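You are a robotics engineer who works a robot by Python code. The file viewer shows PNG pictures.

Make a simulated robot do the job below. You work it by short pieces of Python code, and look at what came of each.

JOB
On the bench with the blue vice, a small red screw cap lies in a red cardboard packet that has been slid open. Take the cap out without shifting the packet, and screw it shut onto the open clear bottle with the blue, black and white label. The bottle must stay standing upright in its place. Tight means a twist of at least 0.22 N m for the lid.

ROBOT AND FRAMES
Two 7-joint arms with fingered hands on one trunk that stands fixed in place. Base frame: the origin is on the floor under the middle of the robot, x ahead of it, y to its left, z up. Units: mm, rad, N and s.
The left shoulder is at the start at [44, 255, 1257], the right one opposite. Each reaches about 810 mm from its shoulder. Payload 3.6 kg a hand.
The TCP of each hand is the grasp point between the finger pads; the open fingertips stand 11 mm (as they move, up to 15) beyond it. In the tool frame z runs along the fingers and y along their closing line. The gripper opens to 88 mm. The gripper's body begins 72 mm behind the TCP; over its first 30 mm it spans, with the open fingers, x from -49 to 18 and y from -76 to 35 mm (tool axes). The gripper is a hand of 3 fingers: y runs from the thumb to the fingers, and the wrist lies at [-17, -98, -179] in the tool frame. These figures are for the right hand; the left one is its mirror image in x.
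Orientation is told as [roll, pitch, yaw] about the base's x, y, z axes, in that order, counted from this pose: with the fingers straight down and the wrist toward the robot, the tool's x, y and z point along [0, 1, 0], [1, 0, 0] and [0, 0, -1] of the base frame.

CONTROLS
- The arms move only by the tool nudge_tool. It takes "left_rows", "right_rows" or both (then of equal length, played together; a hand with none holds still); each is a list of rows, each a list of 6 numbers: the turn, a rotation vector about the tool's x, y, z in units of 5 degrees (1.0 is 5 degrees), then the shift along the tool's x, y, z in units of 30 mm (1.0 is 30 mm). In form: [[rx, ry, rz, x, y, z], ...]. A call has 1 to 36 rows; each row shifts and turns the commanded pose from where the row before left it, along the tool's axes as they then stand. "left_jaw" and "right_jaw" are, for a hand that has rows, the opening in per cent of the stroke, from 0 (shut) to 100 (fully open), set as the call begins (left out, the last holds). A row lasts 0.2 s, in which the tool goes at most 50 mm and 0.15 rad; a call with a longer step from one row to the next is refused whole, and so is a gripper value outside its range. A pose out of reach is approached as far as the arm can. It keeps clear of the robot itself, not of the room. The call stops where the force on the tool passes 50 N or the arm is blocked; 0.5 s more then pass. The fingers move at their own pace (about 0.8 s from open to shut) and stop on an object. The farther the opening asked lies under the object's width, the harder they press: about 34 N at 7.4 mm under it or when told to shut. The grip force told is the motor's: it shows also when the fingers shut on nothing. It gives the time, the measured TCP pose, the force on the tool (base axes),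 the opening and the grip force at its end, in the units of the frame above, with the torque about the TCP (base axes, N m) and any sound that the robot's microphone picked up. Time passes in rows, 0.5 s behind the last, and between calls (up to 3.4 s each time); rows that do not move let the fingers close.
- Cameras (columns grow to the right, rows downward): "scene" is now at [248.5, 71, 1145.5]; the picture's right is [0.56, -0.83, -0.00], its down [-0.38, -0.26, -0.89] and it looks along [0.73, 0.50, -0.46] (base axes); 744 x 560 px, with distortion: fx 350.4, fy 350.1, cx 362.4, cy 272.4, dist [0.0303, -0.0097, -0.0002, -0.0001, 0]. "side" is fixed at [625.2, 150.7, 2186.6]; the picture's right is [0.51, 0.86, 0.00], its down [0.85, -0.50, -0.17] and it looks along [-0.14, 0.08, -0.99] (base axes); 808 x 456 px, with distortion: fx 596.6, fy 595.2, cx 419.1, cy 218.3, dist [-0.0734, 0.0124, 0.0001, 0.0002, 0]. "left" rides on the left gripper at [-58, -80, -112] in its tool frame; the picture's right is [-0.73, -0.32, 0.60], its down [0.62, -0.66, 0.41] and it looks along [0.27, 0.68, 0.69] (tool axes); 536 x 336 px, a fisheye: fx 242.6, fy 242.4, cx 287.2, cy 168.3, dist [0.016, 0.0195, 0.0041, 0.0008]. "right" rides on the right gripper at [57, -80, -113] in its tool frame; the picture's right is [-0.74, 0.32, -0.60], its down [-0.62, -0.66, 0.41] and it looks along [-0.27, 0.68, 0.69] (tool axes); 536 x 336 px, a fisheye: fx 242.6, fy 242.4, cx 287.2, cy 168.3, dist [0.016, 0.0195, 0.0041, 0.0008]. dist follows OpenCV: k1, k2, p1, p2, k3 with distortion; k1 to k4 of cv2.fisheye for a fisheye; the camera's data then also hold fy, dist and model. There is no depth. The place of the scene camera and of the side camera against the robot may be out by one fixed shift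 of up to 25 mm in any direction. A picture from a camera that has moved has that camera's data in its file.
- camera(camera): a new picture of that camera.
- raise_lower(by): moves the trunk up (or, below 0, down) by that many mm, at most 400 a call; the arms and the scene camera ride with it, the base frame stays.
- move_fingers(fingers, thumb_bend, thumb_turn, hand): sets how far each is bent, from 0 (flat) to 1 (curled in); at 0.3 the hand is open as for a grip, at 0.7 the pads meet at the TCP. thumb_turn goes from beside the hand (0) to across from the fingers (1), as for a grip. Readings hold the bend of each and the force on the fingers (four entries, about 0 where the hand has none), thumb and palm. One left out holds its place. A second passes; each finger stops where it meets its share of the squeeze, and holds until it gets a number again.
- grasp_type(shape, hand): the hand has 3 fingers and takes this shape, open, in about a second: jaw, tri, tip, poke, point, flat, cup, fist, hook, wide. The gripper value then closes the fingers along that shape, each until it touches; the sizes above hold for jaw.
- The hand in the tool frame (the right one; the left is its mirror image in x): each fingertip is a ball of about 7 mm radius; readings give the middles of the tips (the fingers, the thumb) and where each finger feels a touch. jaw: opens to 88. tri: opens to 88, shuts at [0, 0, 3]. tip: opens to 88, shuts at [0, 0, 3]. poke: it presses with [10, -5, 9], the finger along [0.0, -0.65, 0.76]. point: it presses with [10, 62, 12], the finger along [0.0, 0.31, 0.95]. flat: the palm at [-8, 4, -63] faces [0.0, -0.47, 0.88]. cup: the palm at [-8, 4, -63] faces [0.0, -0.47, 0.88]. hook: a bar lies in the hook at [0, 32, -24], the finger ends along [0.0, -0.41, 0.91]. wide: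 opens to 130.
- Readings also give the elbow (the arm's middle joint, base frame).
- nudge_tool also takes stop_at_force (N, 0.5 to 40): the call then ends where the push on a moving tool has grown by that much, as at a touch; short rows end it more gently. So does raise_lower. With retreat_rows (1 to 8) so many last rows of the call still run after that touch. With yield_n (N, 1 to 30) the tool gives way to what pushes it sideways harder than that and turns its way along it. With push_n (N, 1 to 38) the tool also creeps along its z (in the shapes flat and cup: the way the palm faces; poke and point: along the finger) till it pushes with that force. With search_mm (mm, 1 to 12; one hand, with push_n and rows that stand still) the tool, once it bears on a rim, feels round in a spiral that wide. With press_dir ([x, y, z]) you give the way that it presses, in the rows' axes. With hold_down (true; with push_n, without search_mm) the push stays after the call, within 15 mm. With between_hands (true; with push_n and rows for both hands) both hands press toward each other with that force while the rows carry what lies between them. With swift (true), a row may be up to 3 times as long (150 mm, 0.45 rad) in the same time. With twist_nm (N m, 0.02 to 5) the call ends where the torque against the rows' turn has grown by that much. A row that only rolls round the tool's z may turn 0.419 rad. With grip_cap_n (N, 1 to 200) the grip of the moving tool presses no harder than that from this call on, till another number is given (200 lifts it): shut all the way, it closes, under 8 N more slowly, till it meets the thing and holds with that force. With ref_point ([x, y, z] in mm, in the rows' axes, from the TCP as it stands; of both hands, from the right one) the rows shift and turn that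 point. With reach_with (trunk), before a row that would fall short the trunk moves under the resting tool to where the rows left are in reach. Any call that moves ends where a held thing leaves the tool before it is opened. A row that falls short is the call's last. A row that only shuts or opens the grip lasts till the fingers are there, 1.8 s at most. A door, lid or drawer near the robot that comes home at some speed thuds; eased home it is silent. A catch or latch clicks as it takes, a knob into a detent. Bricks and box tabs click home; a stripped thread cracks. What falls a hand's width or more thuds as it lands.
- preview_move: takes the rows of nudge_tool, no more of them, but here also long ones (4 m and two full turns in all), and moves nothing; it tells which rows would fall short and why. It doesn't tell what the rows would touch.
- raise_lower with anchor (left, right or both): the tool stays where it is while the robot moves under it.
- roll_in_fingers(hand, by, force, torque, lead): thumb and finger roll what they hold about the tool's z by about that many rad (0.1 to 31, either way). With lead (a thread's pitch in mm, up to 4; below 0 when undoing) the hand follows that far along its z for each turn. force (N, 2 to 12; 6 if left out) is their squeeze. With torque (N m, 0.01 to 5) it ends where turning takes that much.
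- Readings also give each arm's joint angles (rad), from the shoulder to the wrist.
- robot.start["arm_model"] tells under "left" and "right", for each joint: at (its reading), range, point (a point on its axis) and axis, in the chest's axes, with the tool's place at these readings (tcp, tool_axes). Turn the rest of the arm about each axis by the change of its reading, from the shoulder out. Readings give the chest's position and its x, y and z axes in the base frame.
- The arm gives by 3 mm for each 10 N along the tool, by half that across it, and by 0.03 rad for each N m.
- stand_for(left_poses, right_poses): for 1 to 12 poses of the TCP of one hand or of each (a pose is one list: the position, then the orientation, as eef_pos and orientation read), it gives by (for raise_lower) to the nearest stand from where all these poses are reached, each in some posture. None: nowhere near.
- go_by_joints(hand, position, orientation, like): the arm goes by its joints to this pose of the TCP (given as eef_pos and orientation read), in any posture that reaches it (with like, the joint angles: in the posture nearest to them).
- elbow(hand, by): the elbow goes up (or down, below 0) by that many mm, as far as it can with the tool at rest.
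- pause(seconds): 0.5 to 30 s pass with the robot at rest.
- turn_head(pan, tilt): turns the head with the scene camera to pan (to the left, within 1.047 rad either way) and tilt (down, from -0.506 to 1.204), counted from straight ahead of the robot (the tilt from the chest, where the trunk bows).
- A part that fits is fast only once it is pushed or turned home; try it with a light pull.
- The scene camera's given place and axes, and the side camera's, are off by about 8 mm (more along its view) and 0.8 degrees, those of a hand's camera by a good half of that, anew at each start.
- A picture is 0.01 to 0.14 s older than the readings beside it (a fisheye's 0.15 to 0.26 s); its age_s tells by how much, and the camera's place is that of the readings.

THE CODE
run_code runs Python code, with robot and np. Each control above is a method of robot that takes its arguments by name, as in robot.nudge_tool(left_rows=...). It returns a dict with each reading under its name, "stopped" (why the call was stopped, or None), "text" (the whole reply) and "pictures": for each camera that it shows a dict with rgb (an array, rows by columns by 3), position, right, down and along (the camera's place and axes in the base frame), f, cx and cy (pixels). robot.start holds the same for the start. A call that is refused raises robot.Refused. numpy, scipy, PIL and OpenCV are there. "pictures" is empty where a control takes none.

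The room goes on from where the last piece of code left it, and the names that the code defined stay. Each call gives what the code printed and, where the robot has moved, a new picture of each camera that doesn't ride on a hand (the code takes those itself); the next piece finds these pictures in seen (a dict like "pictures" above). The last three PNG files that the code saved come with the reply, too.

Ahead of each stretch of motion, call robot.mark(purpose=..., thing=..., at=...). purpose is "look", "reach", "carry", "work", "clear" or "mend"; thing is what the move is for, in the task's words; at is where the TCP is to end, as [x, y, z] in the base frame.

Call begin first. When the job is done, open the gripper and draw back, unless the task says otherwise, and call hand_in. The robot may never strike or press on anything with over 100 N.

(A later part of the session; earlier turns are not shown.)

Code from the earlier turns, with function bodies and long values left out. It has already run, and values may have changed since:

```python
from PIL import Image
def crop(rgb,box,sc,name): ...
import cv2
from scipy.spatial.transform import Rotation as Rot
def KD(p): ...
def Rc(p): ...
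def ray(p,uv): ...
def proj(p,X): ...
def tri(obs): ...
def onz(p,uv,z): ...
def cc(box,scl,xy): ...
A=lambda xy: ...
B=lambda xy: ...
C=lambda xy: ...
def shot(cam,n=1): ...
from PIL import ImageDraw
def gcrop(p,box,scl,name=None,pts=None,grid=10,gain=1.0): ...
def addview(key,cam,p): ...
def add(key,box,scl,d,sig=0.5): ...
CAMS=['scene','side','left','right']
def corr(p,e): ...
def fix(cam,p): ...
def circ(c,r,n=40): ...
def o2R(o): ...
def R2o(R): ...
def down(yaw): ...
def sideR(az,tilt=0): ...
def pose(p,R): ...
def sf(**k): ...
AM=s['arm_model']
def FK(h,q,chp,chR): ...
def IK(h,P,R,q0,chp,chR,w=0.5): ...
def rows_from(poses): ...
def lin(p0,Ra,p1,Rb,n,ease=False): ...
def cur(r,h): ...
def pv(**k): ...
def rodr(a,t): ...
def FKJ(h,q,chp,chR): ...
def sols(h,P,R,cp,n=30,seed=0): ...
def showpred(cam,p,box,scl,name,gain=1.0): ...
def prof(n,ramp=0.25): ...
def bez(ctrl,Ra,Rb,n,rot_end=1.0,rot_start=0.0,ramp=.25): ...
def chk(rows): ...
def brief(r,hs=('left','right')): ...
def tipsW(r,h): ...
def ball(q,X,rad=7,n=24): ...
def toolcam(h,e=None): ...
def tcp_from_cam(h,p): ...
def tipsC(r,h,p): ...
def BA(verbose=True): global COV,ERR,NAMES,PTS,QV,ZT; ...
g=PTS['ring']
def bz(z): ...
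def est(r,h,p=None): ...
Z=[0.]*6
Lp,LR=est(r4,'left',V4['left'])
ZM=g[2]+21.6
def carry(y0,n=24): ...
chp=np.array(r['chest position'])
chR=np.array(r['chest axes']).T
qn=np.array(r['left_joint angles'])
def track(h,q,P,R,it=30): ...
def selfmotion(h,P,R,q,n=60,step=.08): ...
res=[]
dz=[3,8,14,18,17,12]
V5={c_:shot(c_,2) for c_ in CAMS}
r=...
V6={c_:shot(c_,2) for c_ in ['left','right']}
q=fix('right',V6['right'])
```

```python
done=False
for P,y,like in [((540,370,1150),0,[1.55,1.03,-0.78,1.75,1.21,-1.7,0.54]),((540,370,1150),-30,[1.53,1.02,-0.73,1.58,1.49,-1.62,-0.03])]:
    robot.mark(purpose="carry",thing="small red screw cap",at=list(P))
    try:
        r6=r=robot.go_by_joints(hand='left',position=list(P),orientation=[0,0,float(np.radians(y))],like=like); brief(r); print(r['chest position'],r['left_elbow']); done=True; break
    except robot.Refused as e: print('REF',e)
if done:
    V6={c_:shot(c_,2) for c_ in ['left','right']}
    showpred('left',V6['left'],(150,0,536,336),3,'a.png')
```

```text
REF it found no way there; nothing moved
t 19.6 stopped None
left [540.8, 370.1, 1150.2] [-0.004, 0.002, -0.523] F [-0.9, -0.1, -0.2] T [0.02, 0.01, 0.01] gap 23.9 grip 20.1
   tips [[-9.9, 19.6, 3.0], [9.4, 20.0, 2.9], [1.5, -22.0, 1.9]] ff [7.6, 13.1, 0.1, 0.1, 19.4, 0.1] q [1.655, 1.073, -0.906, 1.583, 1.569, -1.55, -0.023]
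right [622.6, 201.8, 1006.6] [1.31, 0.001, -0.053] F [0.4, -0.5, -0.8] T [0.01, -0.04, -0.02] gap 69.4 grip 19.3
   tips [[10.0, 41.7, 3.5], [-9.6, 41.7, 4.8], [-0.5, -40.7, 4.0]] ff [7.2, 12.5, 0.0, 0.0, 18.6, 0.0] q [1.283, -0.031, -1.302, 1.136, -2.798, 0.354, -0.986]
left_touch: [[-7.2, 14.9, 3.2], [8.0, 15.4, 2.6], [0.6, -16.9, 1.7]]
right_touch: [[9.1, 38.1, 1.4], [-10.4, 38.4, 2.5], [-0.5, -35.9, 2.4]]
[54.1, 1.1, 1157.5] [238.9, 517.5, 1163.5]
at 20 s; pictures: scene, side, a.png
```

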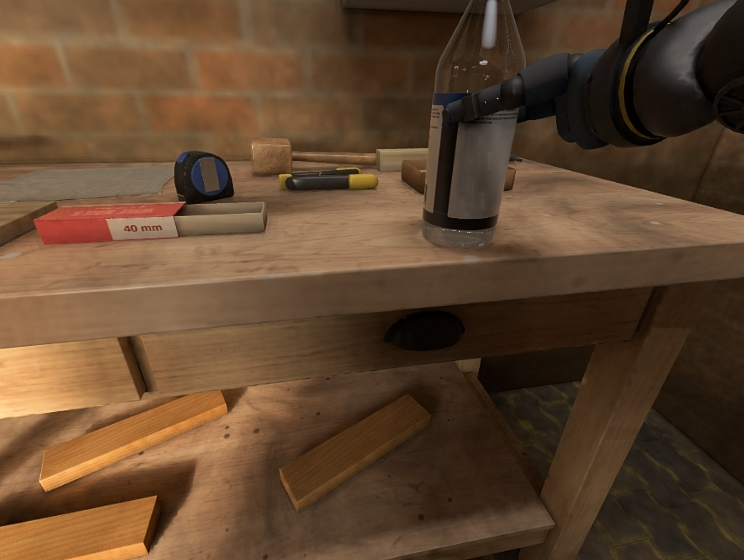

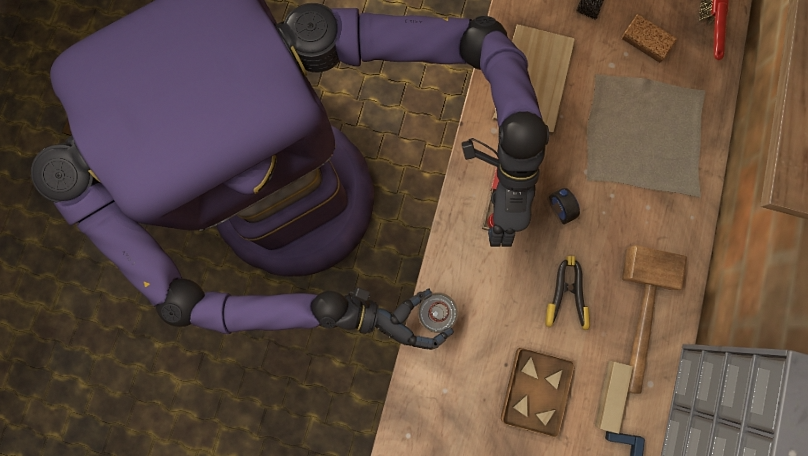

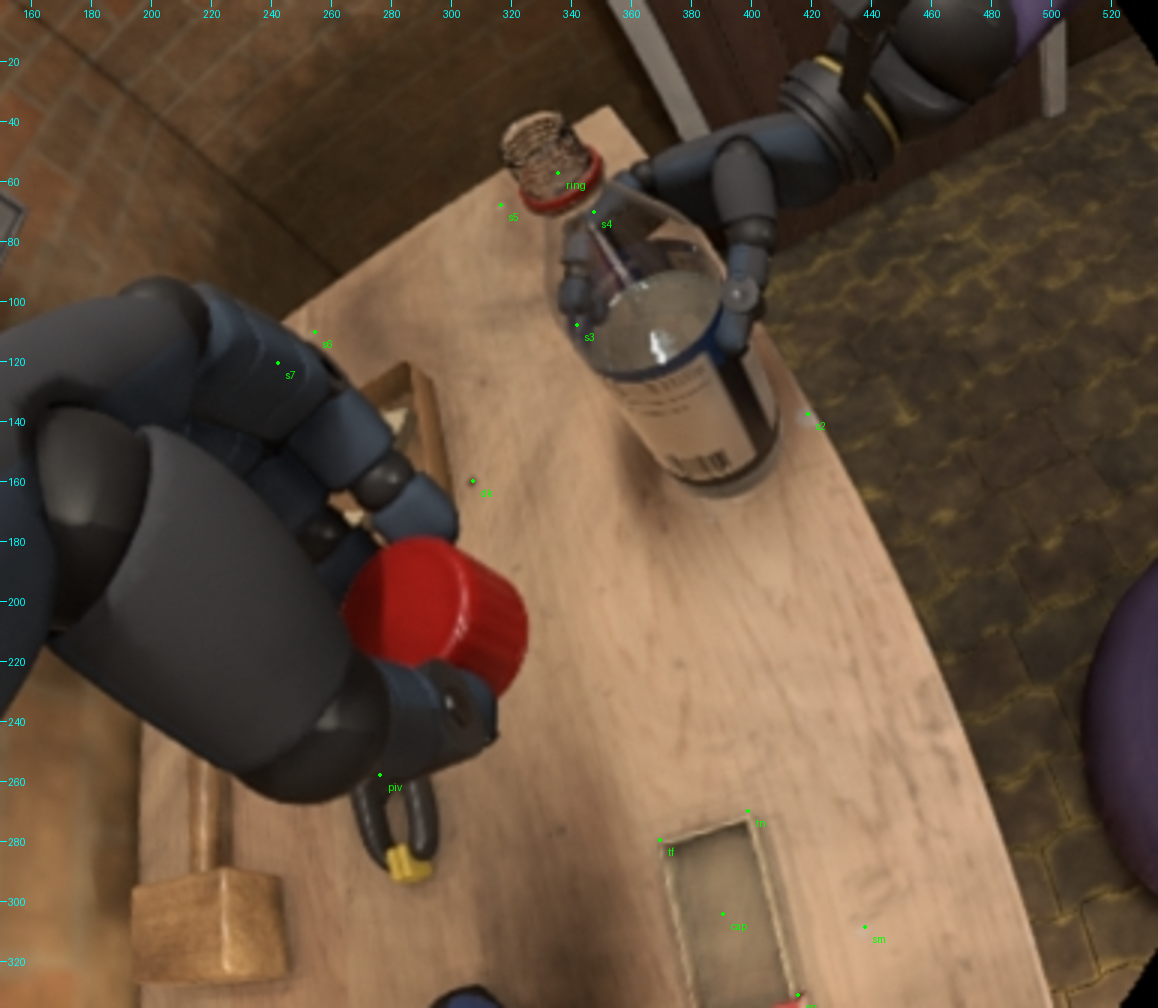

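```python
Lp,LR=est(r6,'left',V6['left'])
hov=np.array([g[0],g[1],ZM+7+17.])
for y0 in [45,60,75,90]:
    path=bez([Lp,[Lp[0]+20,Lp[1]-45,1180],hov+[-8,16,45],hov],LR,down(y0),20,rot_end=.97); rl=rows_from(path); print(y0,chk(rl))
    p2=path+[(hov-[0,0,22],down(y0))]+lin(hov-[0,0,22],down(y0),hov-[0,0,24],down(-90),15)[1:]
    print(len(path),pv(left_rows=rows_from(p2)))
```

```text
45 max rot 0.090 max step 13.5 n 20
21 every row is in reach
left fingertips at the last pose, as now bent (base frame): [[613.0, 182.0, 1121.0], [633.0, 182.0, 1121.0], [624.0, 224.0, 1122.0]]
60 max rot 0.108 max step 13.5 n 20
21 every row is in reach
left fingertips at the last pose, as now bent (base frame): [[613.0, 182.0, 1121.0], [633.0, 182.0, 1121.0], [624.0, 224.0, 1122.0]]
75 max rot 0.126 max step 13.5 n 20
21 every row is in reach
left fingertips at the last pose, as now bent (base frame): [[613.0, 182.0, 1121.0], [633.0, 182.0, 1121.0], [624.0, 224.0, 1122.0]]
90 max rot 0.144 max step 13.5 n 20
21 every row is in reach
left fingertips at the last pose, as now bent (base frame): [[613.0, 182.0, 1121.0], [633.0, 182.0, 1121.0], [624.0, 224.0, 1122.0]]
at 20 s; pictures: scene, side
```

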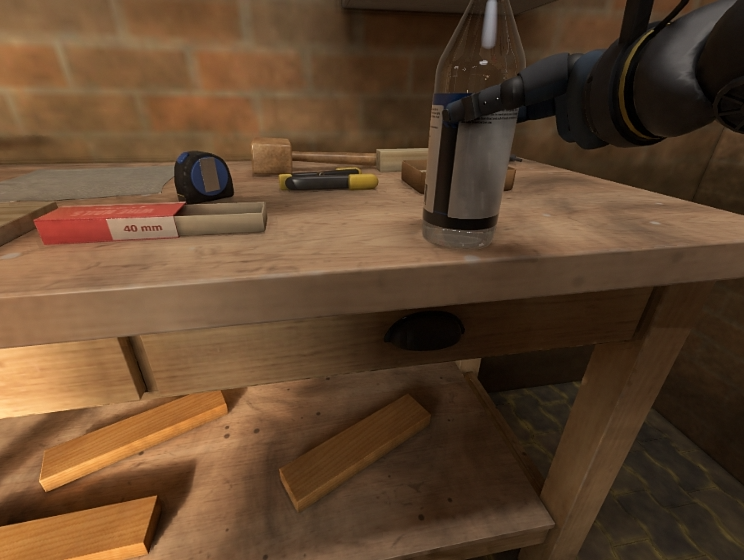

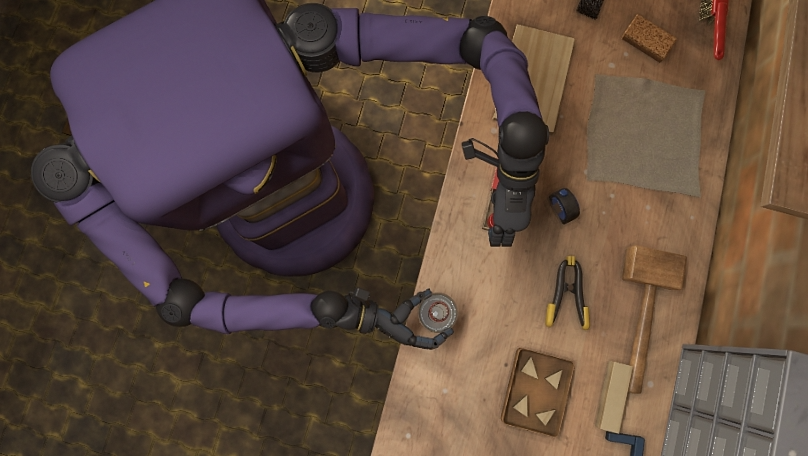

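```python
Y0=75
path=bez([Lp,[Lp[0]+20,Lp[1]-45,1180],hov+[-8,16,45],hov],LR,down(Y0),20,rot_end=.97); rl=rows_from(path)
robot.mark(purpose="carry",thing="small red screw cap",at=[float(v) for v in hov])
r7=r=robot.nudge_tool(left_rows=rl); brief(r)
robot.mark(purpose="look",thing="neck of the clear bottle",at=[float(v) for v in hov])
r7=r=robot.turn_head(pan=0.5,tilt=0.1); brief(r,('left',))
V7={c_:shot(c_,3) for c_ in CAMS}
print(tcp_from_cam('left',V7['left'])[0],hov)
Lp,LR=est(r7,'left',V7['left'])
def capring(P,R,zs=(-2.5,16.8),rad=17.3): return np.vstack([P+circ([0,0,z],rad)@R.T for z in zs])
pp=np.r_[circ(g,16.8),circ(bz(ZM),13),capring(Lp,LR)]
q=fix('right',V7['right']); gcrop(q,(60,0,230,140),7,'a.png',pts=proj(q,pp),gain=1.3)
q=fix('scene',V7['scene']); u,v=proj(q,bz(ZM))[0].astype(int); gcrop(q,(u-50,v-55,u+50,v+45),10,'b.png',pts=proj(q,pp),gain=1.6)
q=fix('left',V7['left']); gcrop(q,(250,150,390,280),8,'c.png',pts=proj(q,pp),gain=1.3)
```

```text
t 24.6 stopped None
left [623.0, 202.7, 1148.9] [-0.004, -0.005, 1.307] F [-0.4, -0.3, -0.7] T [0.02, -0.01, -0.04] gap 23.9 grip 20.4
   tips [[-9.9, 19.6, 3.0], [9.4, 20.0, 2.9], [0.3, -22.5, 2.1]] ff [9.3, 11.4, 0.1, 0.0, 19.3, 0.0] q [2.149, 0.211, -1.808, 1.019, 1.4, -1.965, 1.929]
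right [622.8, 201.2, 1006.7] [1.312, -0.001, -0.053] F [1.8, 0.2, 0.0] T [0.04, -0.07, 0.03] gap 69.3 grip 20.1
   tips [[10.0, 41.7, 3.5], [-9.6, 41.7, 4.8], [-0.5, -40.7, 4.0]] ff [7.3, 12.7, 0.0, 0.0, 18.7, 0.0] q [1.281, -0.031, -1.3, 1.136, -2.801, 0.356, -0.986]
left joints allow a turn about the tool's z of: [2.967, -0.349]
left_touch: [[-6.7, 16.1, 3.2], [8.3, 15.4, 2.4], [-0.8, -16.9, 2.5]]
right_touch: [[9.3, 38.7, 1.9], [-10.1, 37.3, 2.8], [0.0, -35.9, 2.6]]
t 25.8 stopped None
left [622.3, 202.7, 1147.5] [-0.004, -0.005, 1.307] F [1.1, 0.6, 0.6] T [0.02, 0.02, 0.0] gap 23.7 grip 20.5
   tips [[-9.9, 19.6, 3.0], [9.4, 20.0, 2.9], [0.0, -21.8, 1.8]] ff [8.3, 11.5, 0.1, 0.1, 18.5, 0.0] q [2.147, 0.213, -1.808, 1.018, 1.398, -1.963, 1.927]
left_touch: [[-6.7, 15.7, 3.7], [7.9, 16.4, 3.0], [0.1, -17.3, 3.0]]
right_touch: [[8.7, 37.5, 2.0], [-10.0, 37.5, 1.5], [0.1, -36.2, 2.6]]
[ 622.66   204.698 1147.211] [ 623.564  202.719 1147.682]
at 26 s; pictures: scene, side, a.png, b.png, c.png
```

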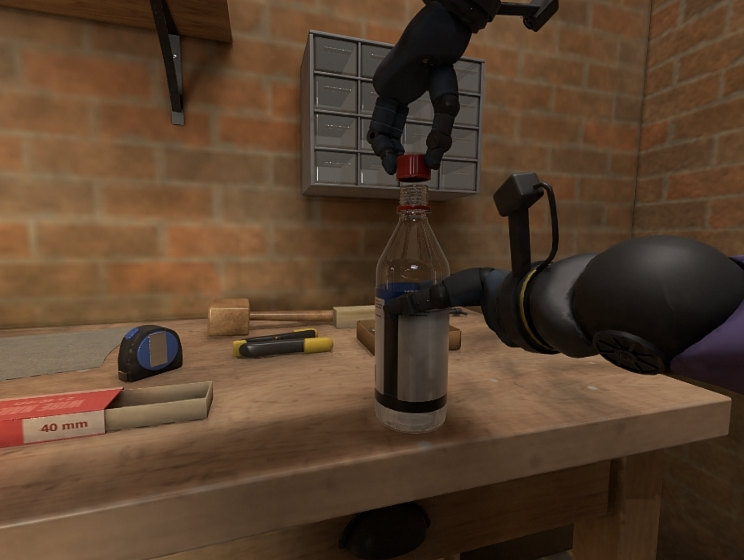

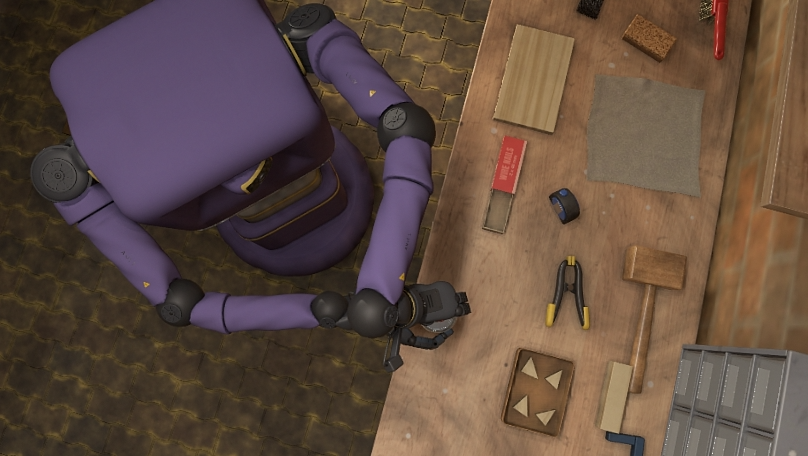

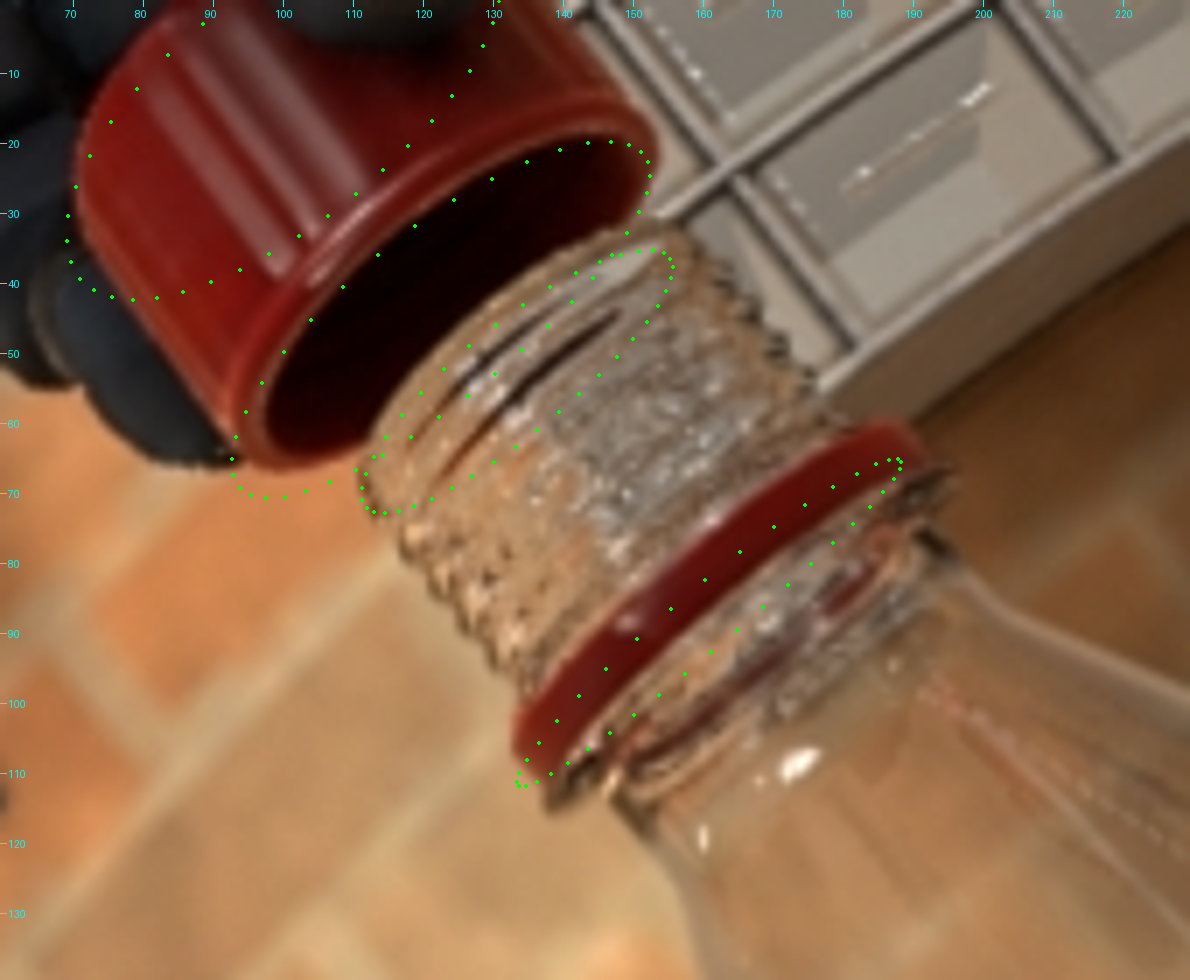

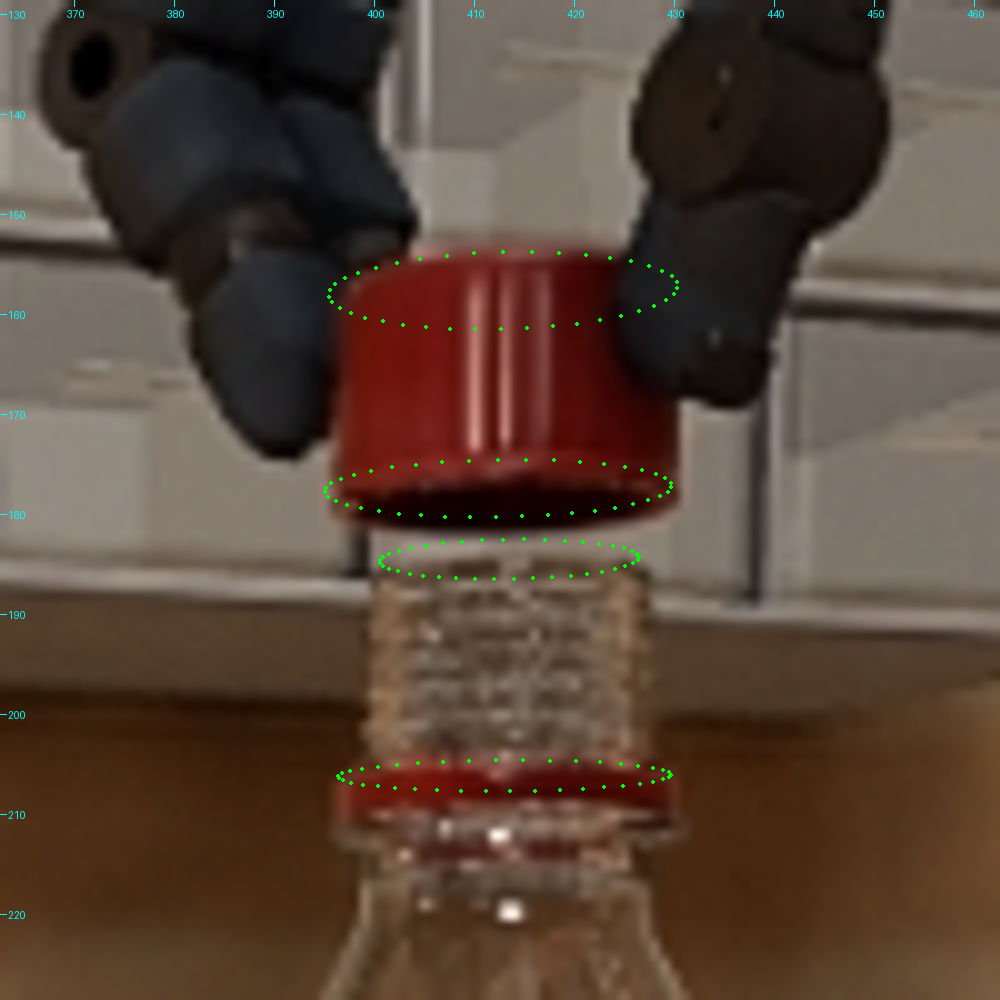

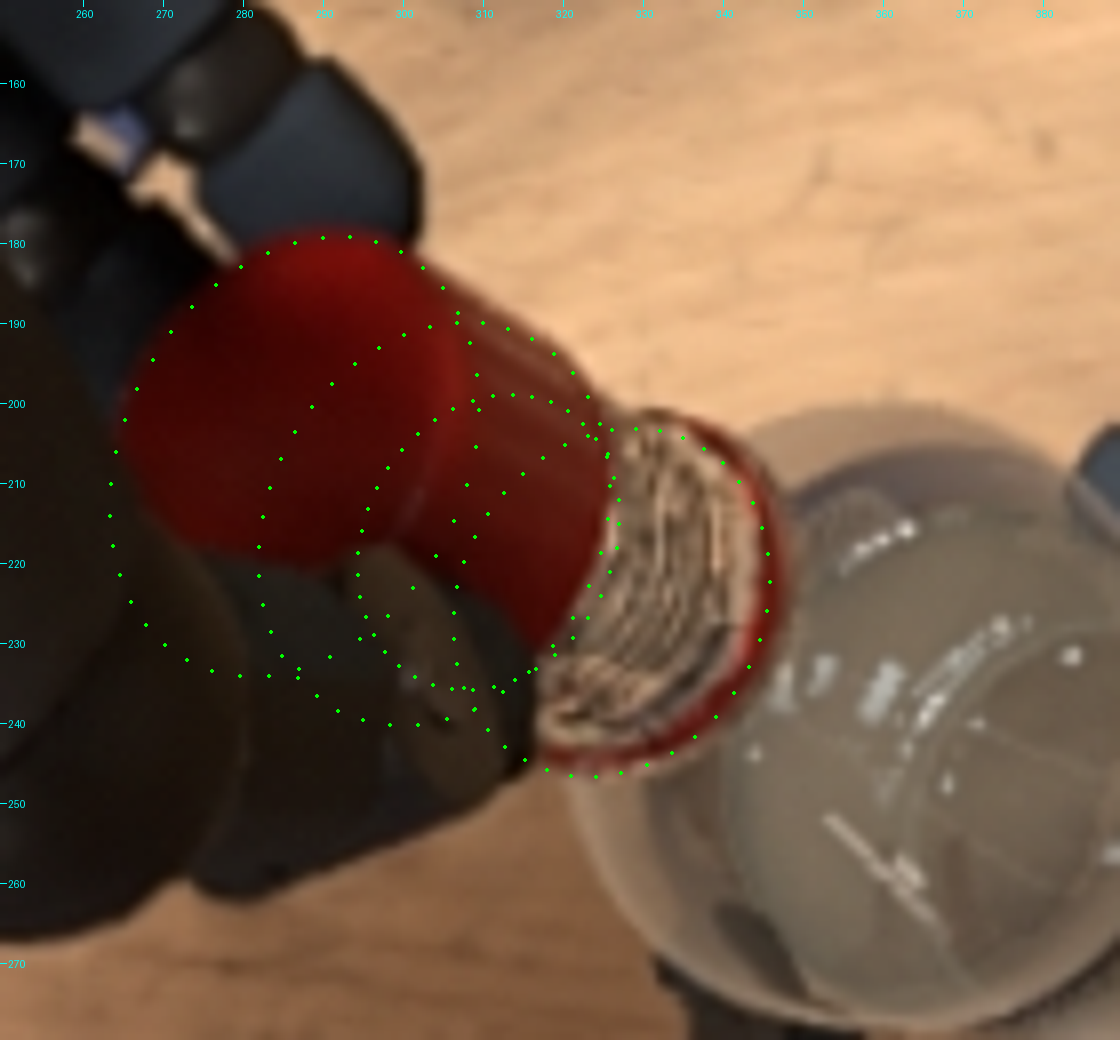

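```python
def rect(q,center,w=30,z0=-30,z1=40,ppm=10,gain=1.4,ticks=True):
    center=np.array(center,float); d=center-q['position']; d[2]=0; d/=np.linalg.norm(d); rt=np.array([d[1],-d[0],0])
    xs=np.arange(-w*ppm,w*ppm+1)/ppm; zs=np.arange(z1*ppm,z0*ppm-1,-1)/ppm
    X,Zz=np.meshgrid(xs,zs); W=center+X[...,None]*rt+Zz[...,None]*np.array([0,0,1.])
    uv=proj(q,W.reshape(-1,3)).reshape(X.shape+(2,)).astype(np.float32)
    img=cv2.remap(q['rgb'],uv[...,0],uv[...,1],cv2.INTER_CUBIC)
    im=Image.fromarray(np.clip(img*float(gain),0,255).astype(np.uint8)); dr=ImageDraw.Draw(im)
    if ticks:
        for z in range(z0,z1+1,2):
            for x in(-17.3,0,17.3): dr.ellipse([(x+w)*ppm-1,(z1-z)*ppm-1,(x+w)*ppm+1,(z1-z)*ppm+1],fill=(0,255,0))
            if z%10==0: dr.text((2,(z1-z)*ppm-5),str(z),fill=(0,255,255))
        dr.text((30,4),'view az %.0f'%np.degrees(np.arctan2(d[1],d[0])),fill=(0,255,255))
    return im,img,rt
def trip(V,name,cams=('scene','right','left'),**k):
    ims=[rect(fix(c_,V[c_]),bz(ZM),**k) for c_ in cams]
    im=Image.new('RGB',(sum(i[0].width for i in ims),ims[0][0].height)); x=0
    for i in ims: im.paste(i[0],(x,0)); x+=i[0].width
    im.save(name); return ims
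ims=trip(V7,'a.png',w=26,z0=-42,z1=42)
def redspan(img,z,z1=42,w=26,ppm=10):
    row=img[int((z1-z)*ppm)-4:int((z1-z)*ppm)+5].astype(float).mean(0); red=(row[:,0]-row[:,1])/(row[:,0]+row[:,1]+10)
    i=np.where(red>.42)[0]
    if len(i)==0: return None
    a,b=i[0]/ppm-w,i[-1]/ppm-w; return round(a,1),round(b,1),round((a+b)/2,2)
for (im,img,rt),n in zip(ims,['scene','right','left']):
    print(n,rt)
    for z in [26,22,18,14,12,10,8,-18,-19,-20,-21,-22,-23,-24]: print('  ',z,redspan(img,z))
```

```text
scene [ 0.352 -0.936  0.   ]
   26 (np.float64(-16.1), np.float64(9.4), np.float64(-3.35))
   22 (np.float64(-17.1), np.float64(9.9), np.float64(-3.6))
   18 (np.float64(-18.4), np.float64(12.3), np.float64(-3.05))
   14 (np.float64(-16.5), np.float64(15.6), np.float64(-0.45))
   12 (np.float64(-16.6), np.float64(15.7), np.float64(-0.45))
   10 (np.float64(-16.7), np.float64(15.3), np.float64(-0.7))
   8 (np.float64(-16.4), np.float64(15.1), np.float64(-0.65))
   -18 None
   -19 None
   -20 None
   -21 (np.float64(-9.7), np.float64(14.6), np.float64(2.45))
   -22 (np.float64(-14.9), np.float64(15.5), np.float64(0.3))
   -23 (np.float64(-15.3), np.float64(16.3), np.float64(0.5))
   -24 (np.float64(-15.2), np.float64(16.2), np.float64(0.5))
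right [ 0.759 -0.651  0.   ]
   26 (np.float64(-16.4), np.float64(6.2), np.float64(-5.1))
   22 (np.float64(-16.4), np.float64(16.1), np.float64(-0.15))
   18 (np.float64(-16.6), np.float64(16.2), np.float64(-0.2))
   14 (np.float64(-15.6), np.float64(16.2), np.float64(0.3))
   12 (np.float64(-16.1), np.float64(16.4), np.float64(0.15))
   10 (np.float64(-14.8), np.float64(15.3), np.float64(0.25))
   8 (np.float64(-15.5), np.float64(15.2), np.float64(-0.15))
   -18 (np.float64(-11.1), np.float64(16.0), np.float64(2.45))
   -19 (np.float64(-14.4), np.float64(17.5), np.float64(1.55))
   -20 (np.float64(-14.6), np.float64(17.7), np.float64(1.55))
   -21 (np.float64(-14.2), np.float64(17.7), np.float64(1.75))
   -22 None
   -23 None
   -24 None
left [0.954 0.301 0.   ]
   26 (np.float64(-8.9), np.float64(17.3), np.float64(4.2))
   22 (np.float64(-8.4), np.float64(16.2), np.float64(3.9))
   18 (np.float64(-7.5), np.float64(15.8), np.float64(4.15))
   14 (np.float64(-4.5), np.float64(14.3), np.float64(4.9))
   12 (np.float64(-3.6), np.float64(13.9), np.float64(5.15))
   10 (np.float64(-3.4), np.float64(13.4), np.float64(5.0))
   8 (np.float64(-3.8), np.float64(11.4), np.float64(3.8))
   -18 None
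   -19 None
   -20 None
   -21 None
   -22 None
   -23 None
   -24 None
at 26 s; pictures: a.png
```

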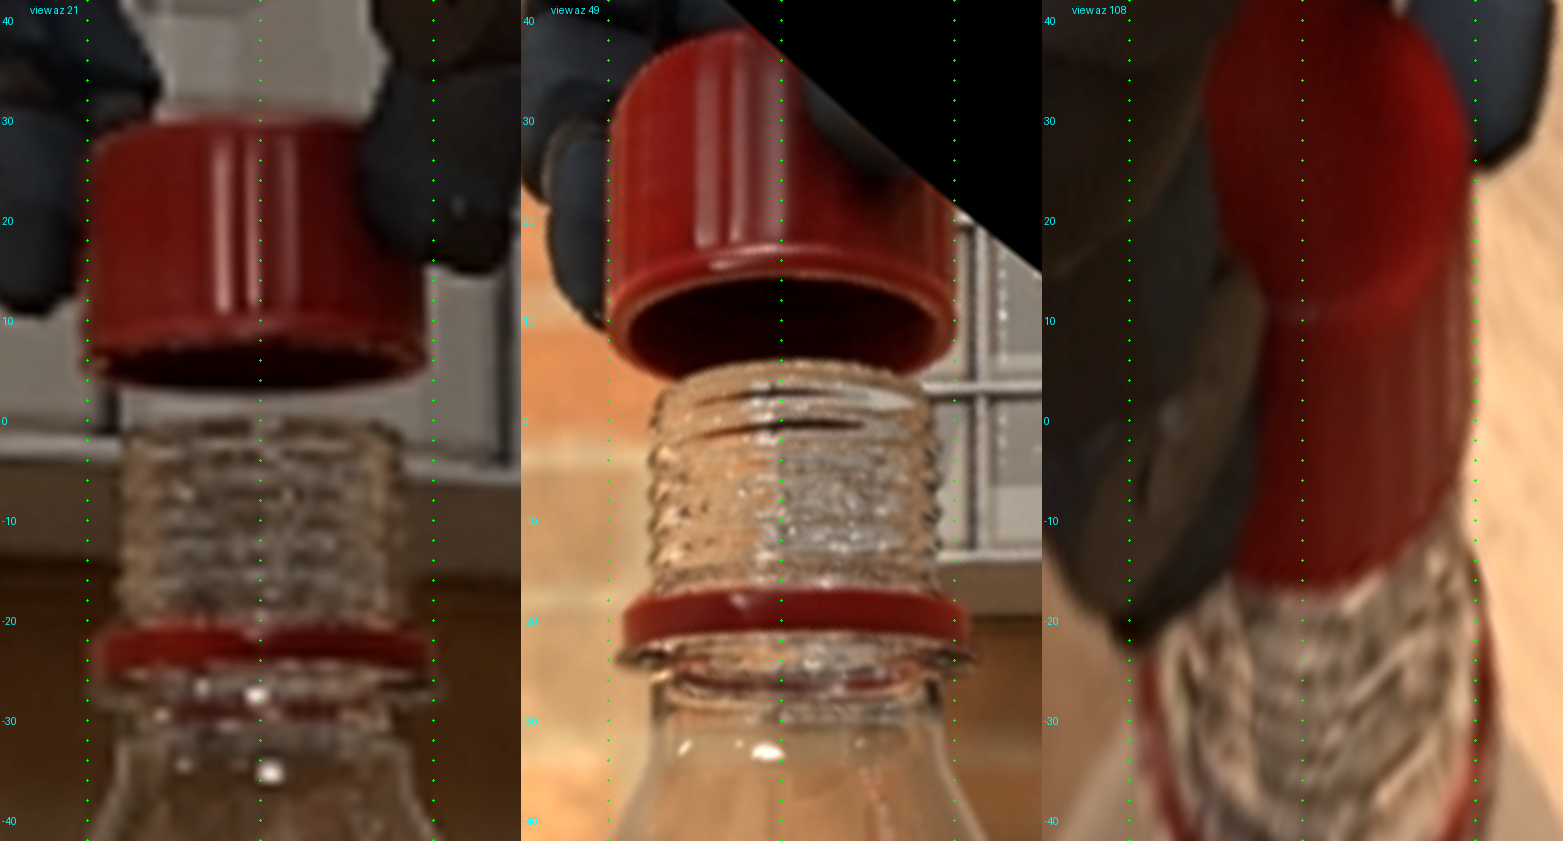

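```python
Lp,LR=est(r7,'left',V7['left'])
off=np.array([1.65,-0.35,0]); RT=down(Y0)
path=[(Lp,LR),(Lp+off*.6+[0,0,-1.5],Rot.from_matrix([LR,RT]).mean().as_matrix()),(Lp+off+[0,0,-4],RT)]+[(Lp+off+[0,0,-4-1.8*k],RT) for k in range(1,13)]
robot.mark(purpose="carry",thing="small red screw cap",at=[float(v) for v in Lp+off+[0,0,-19]])
r8=r=robot.nudge_tool(left_rows=rows_from(path),stop_at_force=3); brief(r)
V8={c_:shot(c_,3) for c_ in ['scene','left','right']}
print(tcp_from_cam('left',V8['left'])[0])
ims=trip(V8,'a.png',w=26,z0=-42,z1=42)
```

```text
t 29.2 stopped stopped in row 14 (left hand): the force on the tool changed by as much as was asked; the commanded pose now lies on the row's line, as far along as the tool got
left [624.1, 200.9, 1125.8] [0.004, -0.002, 1.316] F [1.1, 2.3, 1.6] T [0.1, -0.01, 0.0] gap 23.5 grip 20.4
   tips [[-10.4, 20.1, 3.5], [10.0, 19.7, 4.1], [0.0, -21.8, 1.8]] ff [9.1, 11.9, 0.0, 0.0, 18.2, 0.0] q [2.108, 0.22, -1.806, 1.04, 1.388, -1.953, 1.963]
right [622.6, 201.1, 1006.7] [1.312, -0.001, -0.053] F [0.4, -1.8, 0.1] T [-0.01, -0.1, -0.01] gap 69.0 grip 19.8
   tips [[10.0, 41.7, 3.5], [-9.6, 41.7, 4.8], [-0.5, -40.7, 4.0]] ff [7.1, 12.1, 0.1, 0.0, 19.2, 0.1] q [1.281, -0.031, -1.3, 1.136, -2.801, 0.354, -0.986]
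left joints allow a turn about the tool's z of: [2.967, -0.349]
stopped in row 14 (left hand): the force on the tool changed by as much as was asked; the commanded pose now lies on the row's line, as far along as the tool got
left_touch: [[-6.9, 16.5, 4.0], [8.0, 16.2, 4.1], [0.0, -15.8, 2.4]]
right_touch: [[8.6, 38.2, 1.5], [-9.7, 38.3, 2.4], [0.3, -36.2, 2.8]]
[ 623.3    202.282 1125.055]
at 29 s; pictures: scene, side, a.png
```

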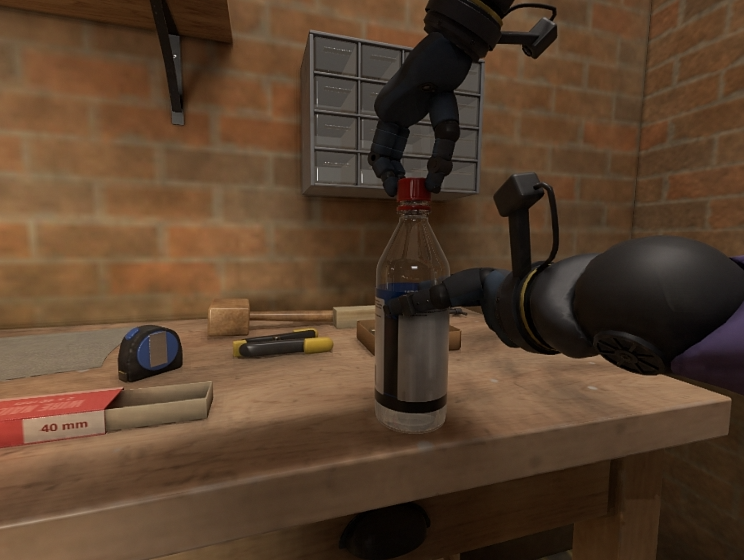

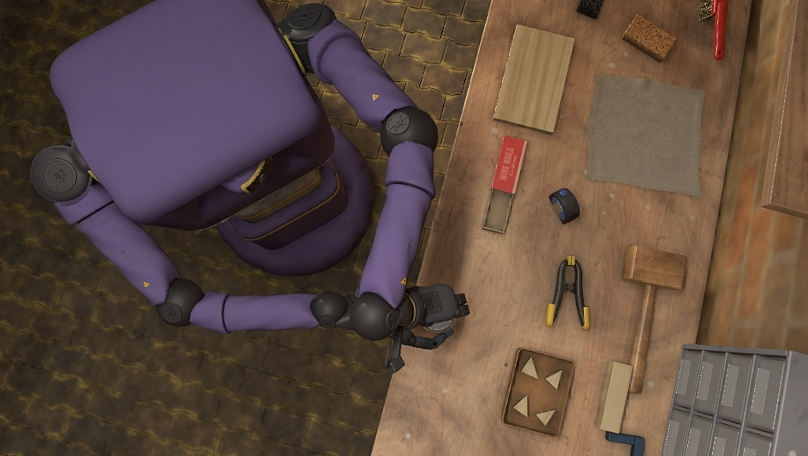

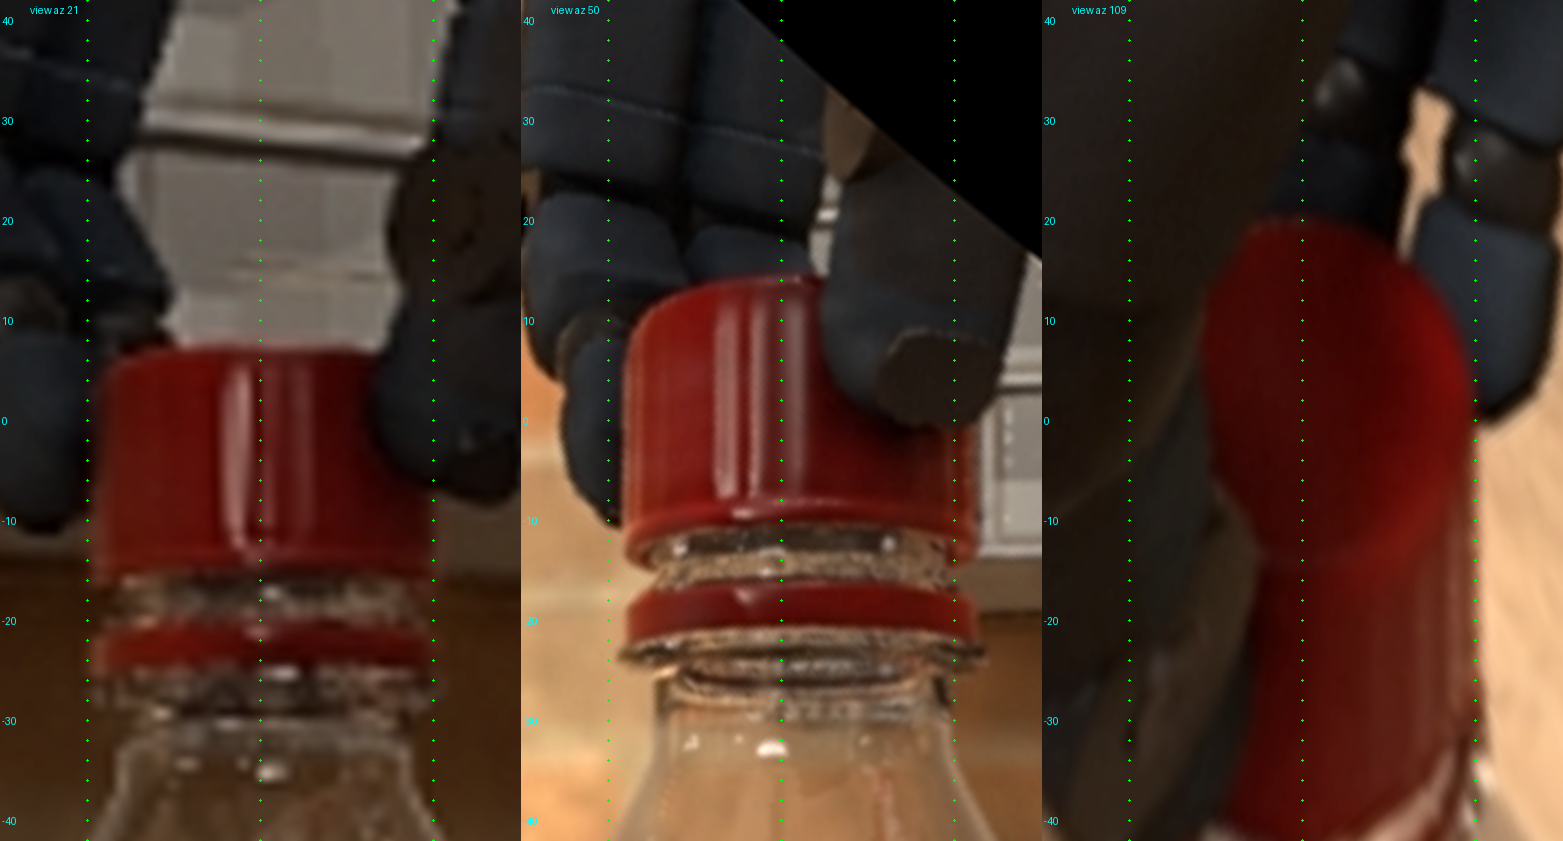

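```python
def turnrows(degs,dz_per_deg=0.0): return [[0,0,d/5,0,0,dz_per_deg*d/30] for d in degs]
degs=[5,10,14,15,15,15,15,15,15,14,11,6]
rl=turnrows(degs); sh=down(Y0).T@np.array([0.1,0.5,0]); rl[0][3]=float(sh[0]/30); rl[0][4]=float(sh[1]/30)
robot.mark(purpose="work",thing="small red screw cap",at=[624,202,1124])
r9=r=robot.nudge_tool(left_rows=rl,push_n=4,twist_nm=0.25); brief(r)
V9={c_:shot(c_,3) for c_ in ['scene','left','right']}
print(tcp_from_cam('left',V9['left'])[0])
ims=trip(V9,'a.png',w=26,z0=-42,z1=42)
```

```text
t 32.0 stopped None
left [624.2, 202.7, 1122.2] [0.001, -0.012, -1.307] F [-0.4, 1.3, 4.4] T [-0.03, 0.0, 0.03] gap 23.3 grip 19.4
   tips [[-10.4, 20.1, 3.5], [10.0, 19.7, 4.1], [0.0, -21.8, 1.8]] ff [9.0, 11.0, 0.0, 0.0, 19.8, 0.1] q [1.843, 0.52, -1.272, 0.942, 1.943, -1.494, -0.815]
right [622.6, 201.4, 1006.7] [1.312, -0.003, -0.055] F [1.0, -1.1, -0.2] T [-0.02, -0.03, -0.04] gap 69.0 grip 20.6
   tips [[10.0, 41.7, 3.5], [-9.6, 41.7, 4.8], [-0.5, -40.7, 4.0]] ff [7.4, 11.6, 0.0, 0.1, 18.7, 0.1] q [1.279, -0.031, -1.3, 1.136, -2.803, 0.356, -0.986]
left joints allow a turn about the tool's z of: [0.349, -2.967]
left_touch: [[-6.8, 15.5, 2.8], [7.7, 14.6, 3.0], [-0.5, -16.8, 2.1]]
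right_touch: [[9.2, 38.3, 2.4], [-9.8, 38.3, 2.3], [0.0, -36.1, 2.8]]
[ 624.645  202.464 1123.025]
at 32 s; pictures: scene, side, a.png
```

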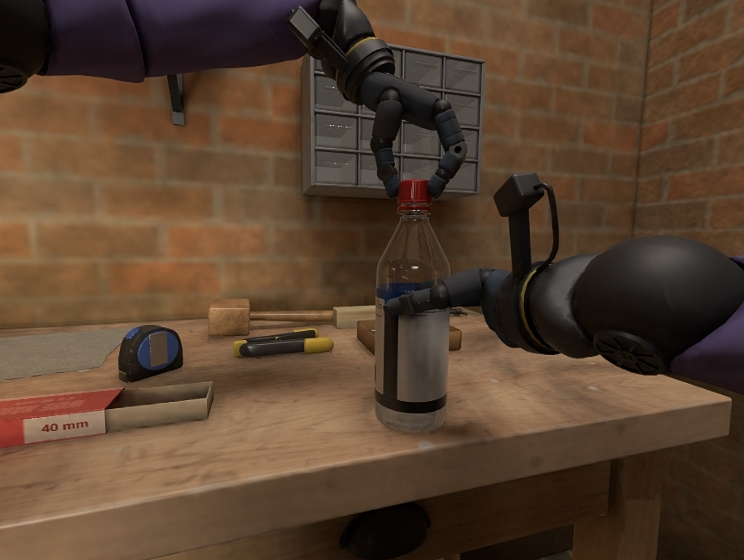

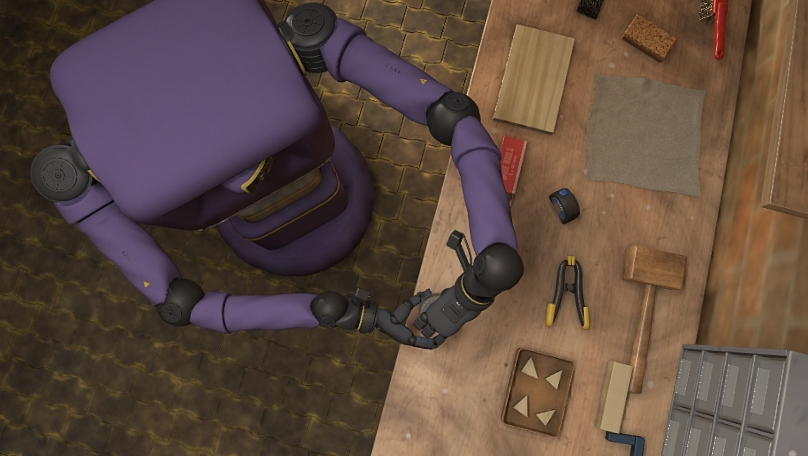

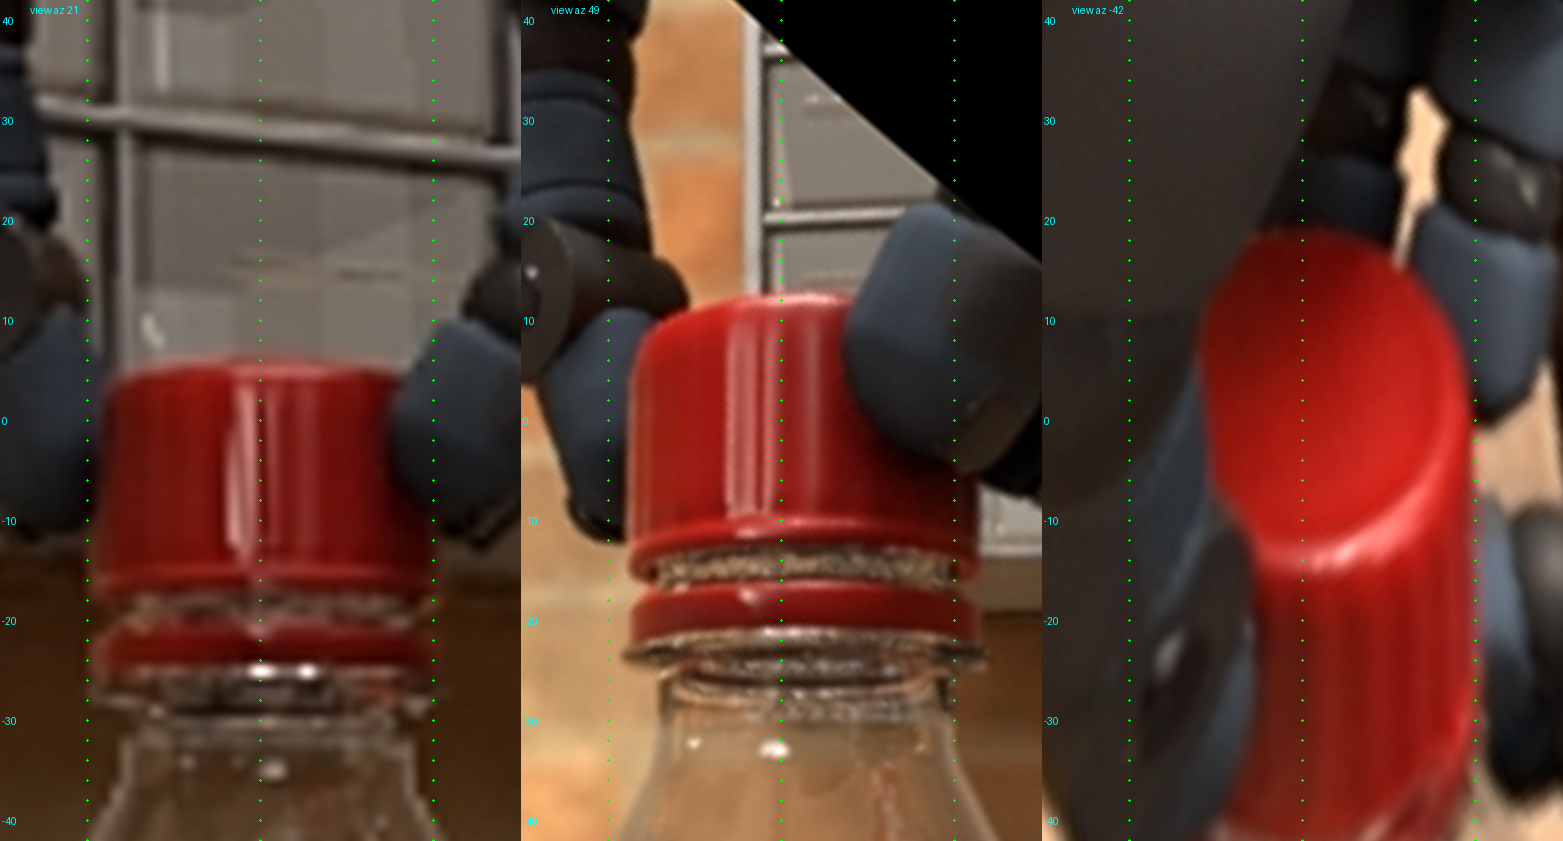

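```python
def regrip(back,dz=0.0):
    w=np.array([.45,.8,1,1,1,1,1,.8,.45]); degs=-back*w/w.sum()
    rl=[Z]+turnrows(degs)
    for row in rl[1:]: row[5]+=dz/30/len(degs)
    return robot.nudge_tool(left_rows=rl,left_jaw=46)
robot.mark(purpose="work",thing="small red screw cap",at=[624,202,1122])
r=regrip(150,dz=-1.2); brief(r,('left',))
Va={c_:shot(c_,2) for c_ in ['scene','left','right']}
print(tcp_from_cam('left',Va['left'])[0])
ims=trip(Va,'a.png',w=26,z0=-42,z1=42)
```

```text
t 35.3 stopped None
left [624.7, 202.1, 1123.7] [0.005, 0.005, 1.312] F [-0.7, -0.5, 0.3] T [-0.03, -0.04, -0.01] gap 40.7 grip 0.0
   tips [[-10.6, 28.0, 4.1], [10.6, 28.3, 4.5], [-0.4, -29.4, 3.0]] ff [0.0, 0.0, 0.0, 0.0, 0.0, 0.0] q [2.129, 0.215, -1.868, 1.042, 1.443, -1.915, 1.97]
left joints allow a turn about the tool's z of: [2.967, -0.349]
right_touch: [[8.9, 37.8, 2.2], [-10.4, 38.6, 2.6], [1.0, -36.1, 2.4]]
[ 623.37   201.515 1122.091]
at 35 s; pictures: scene, side, a.png
```

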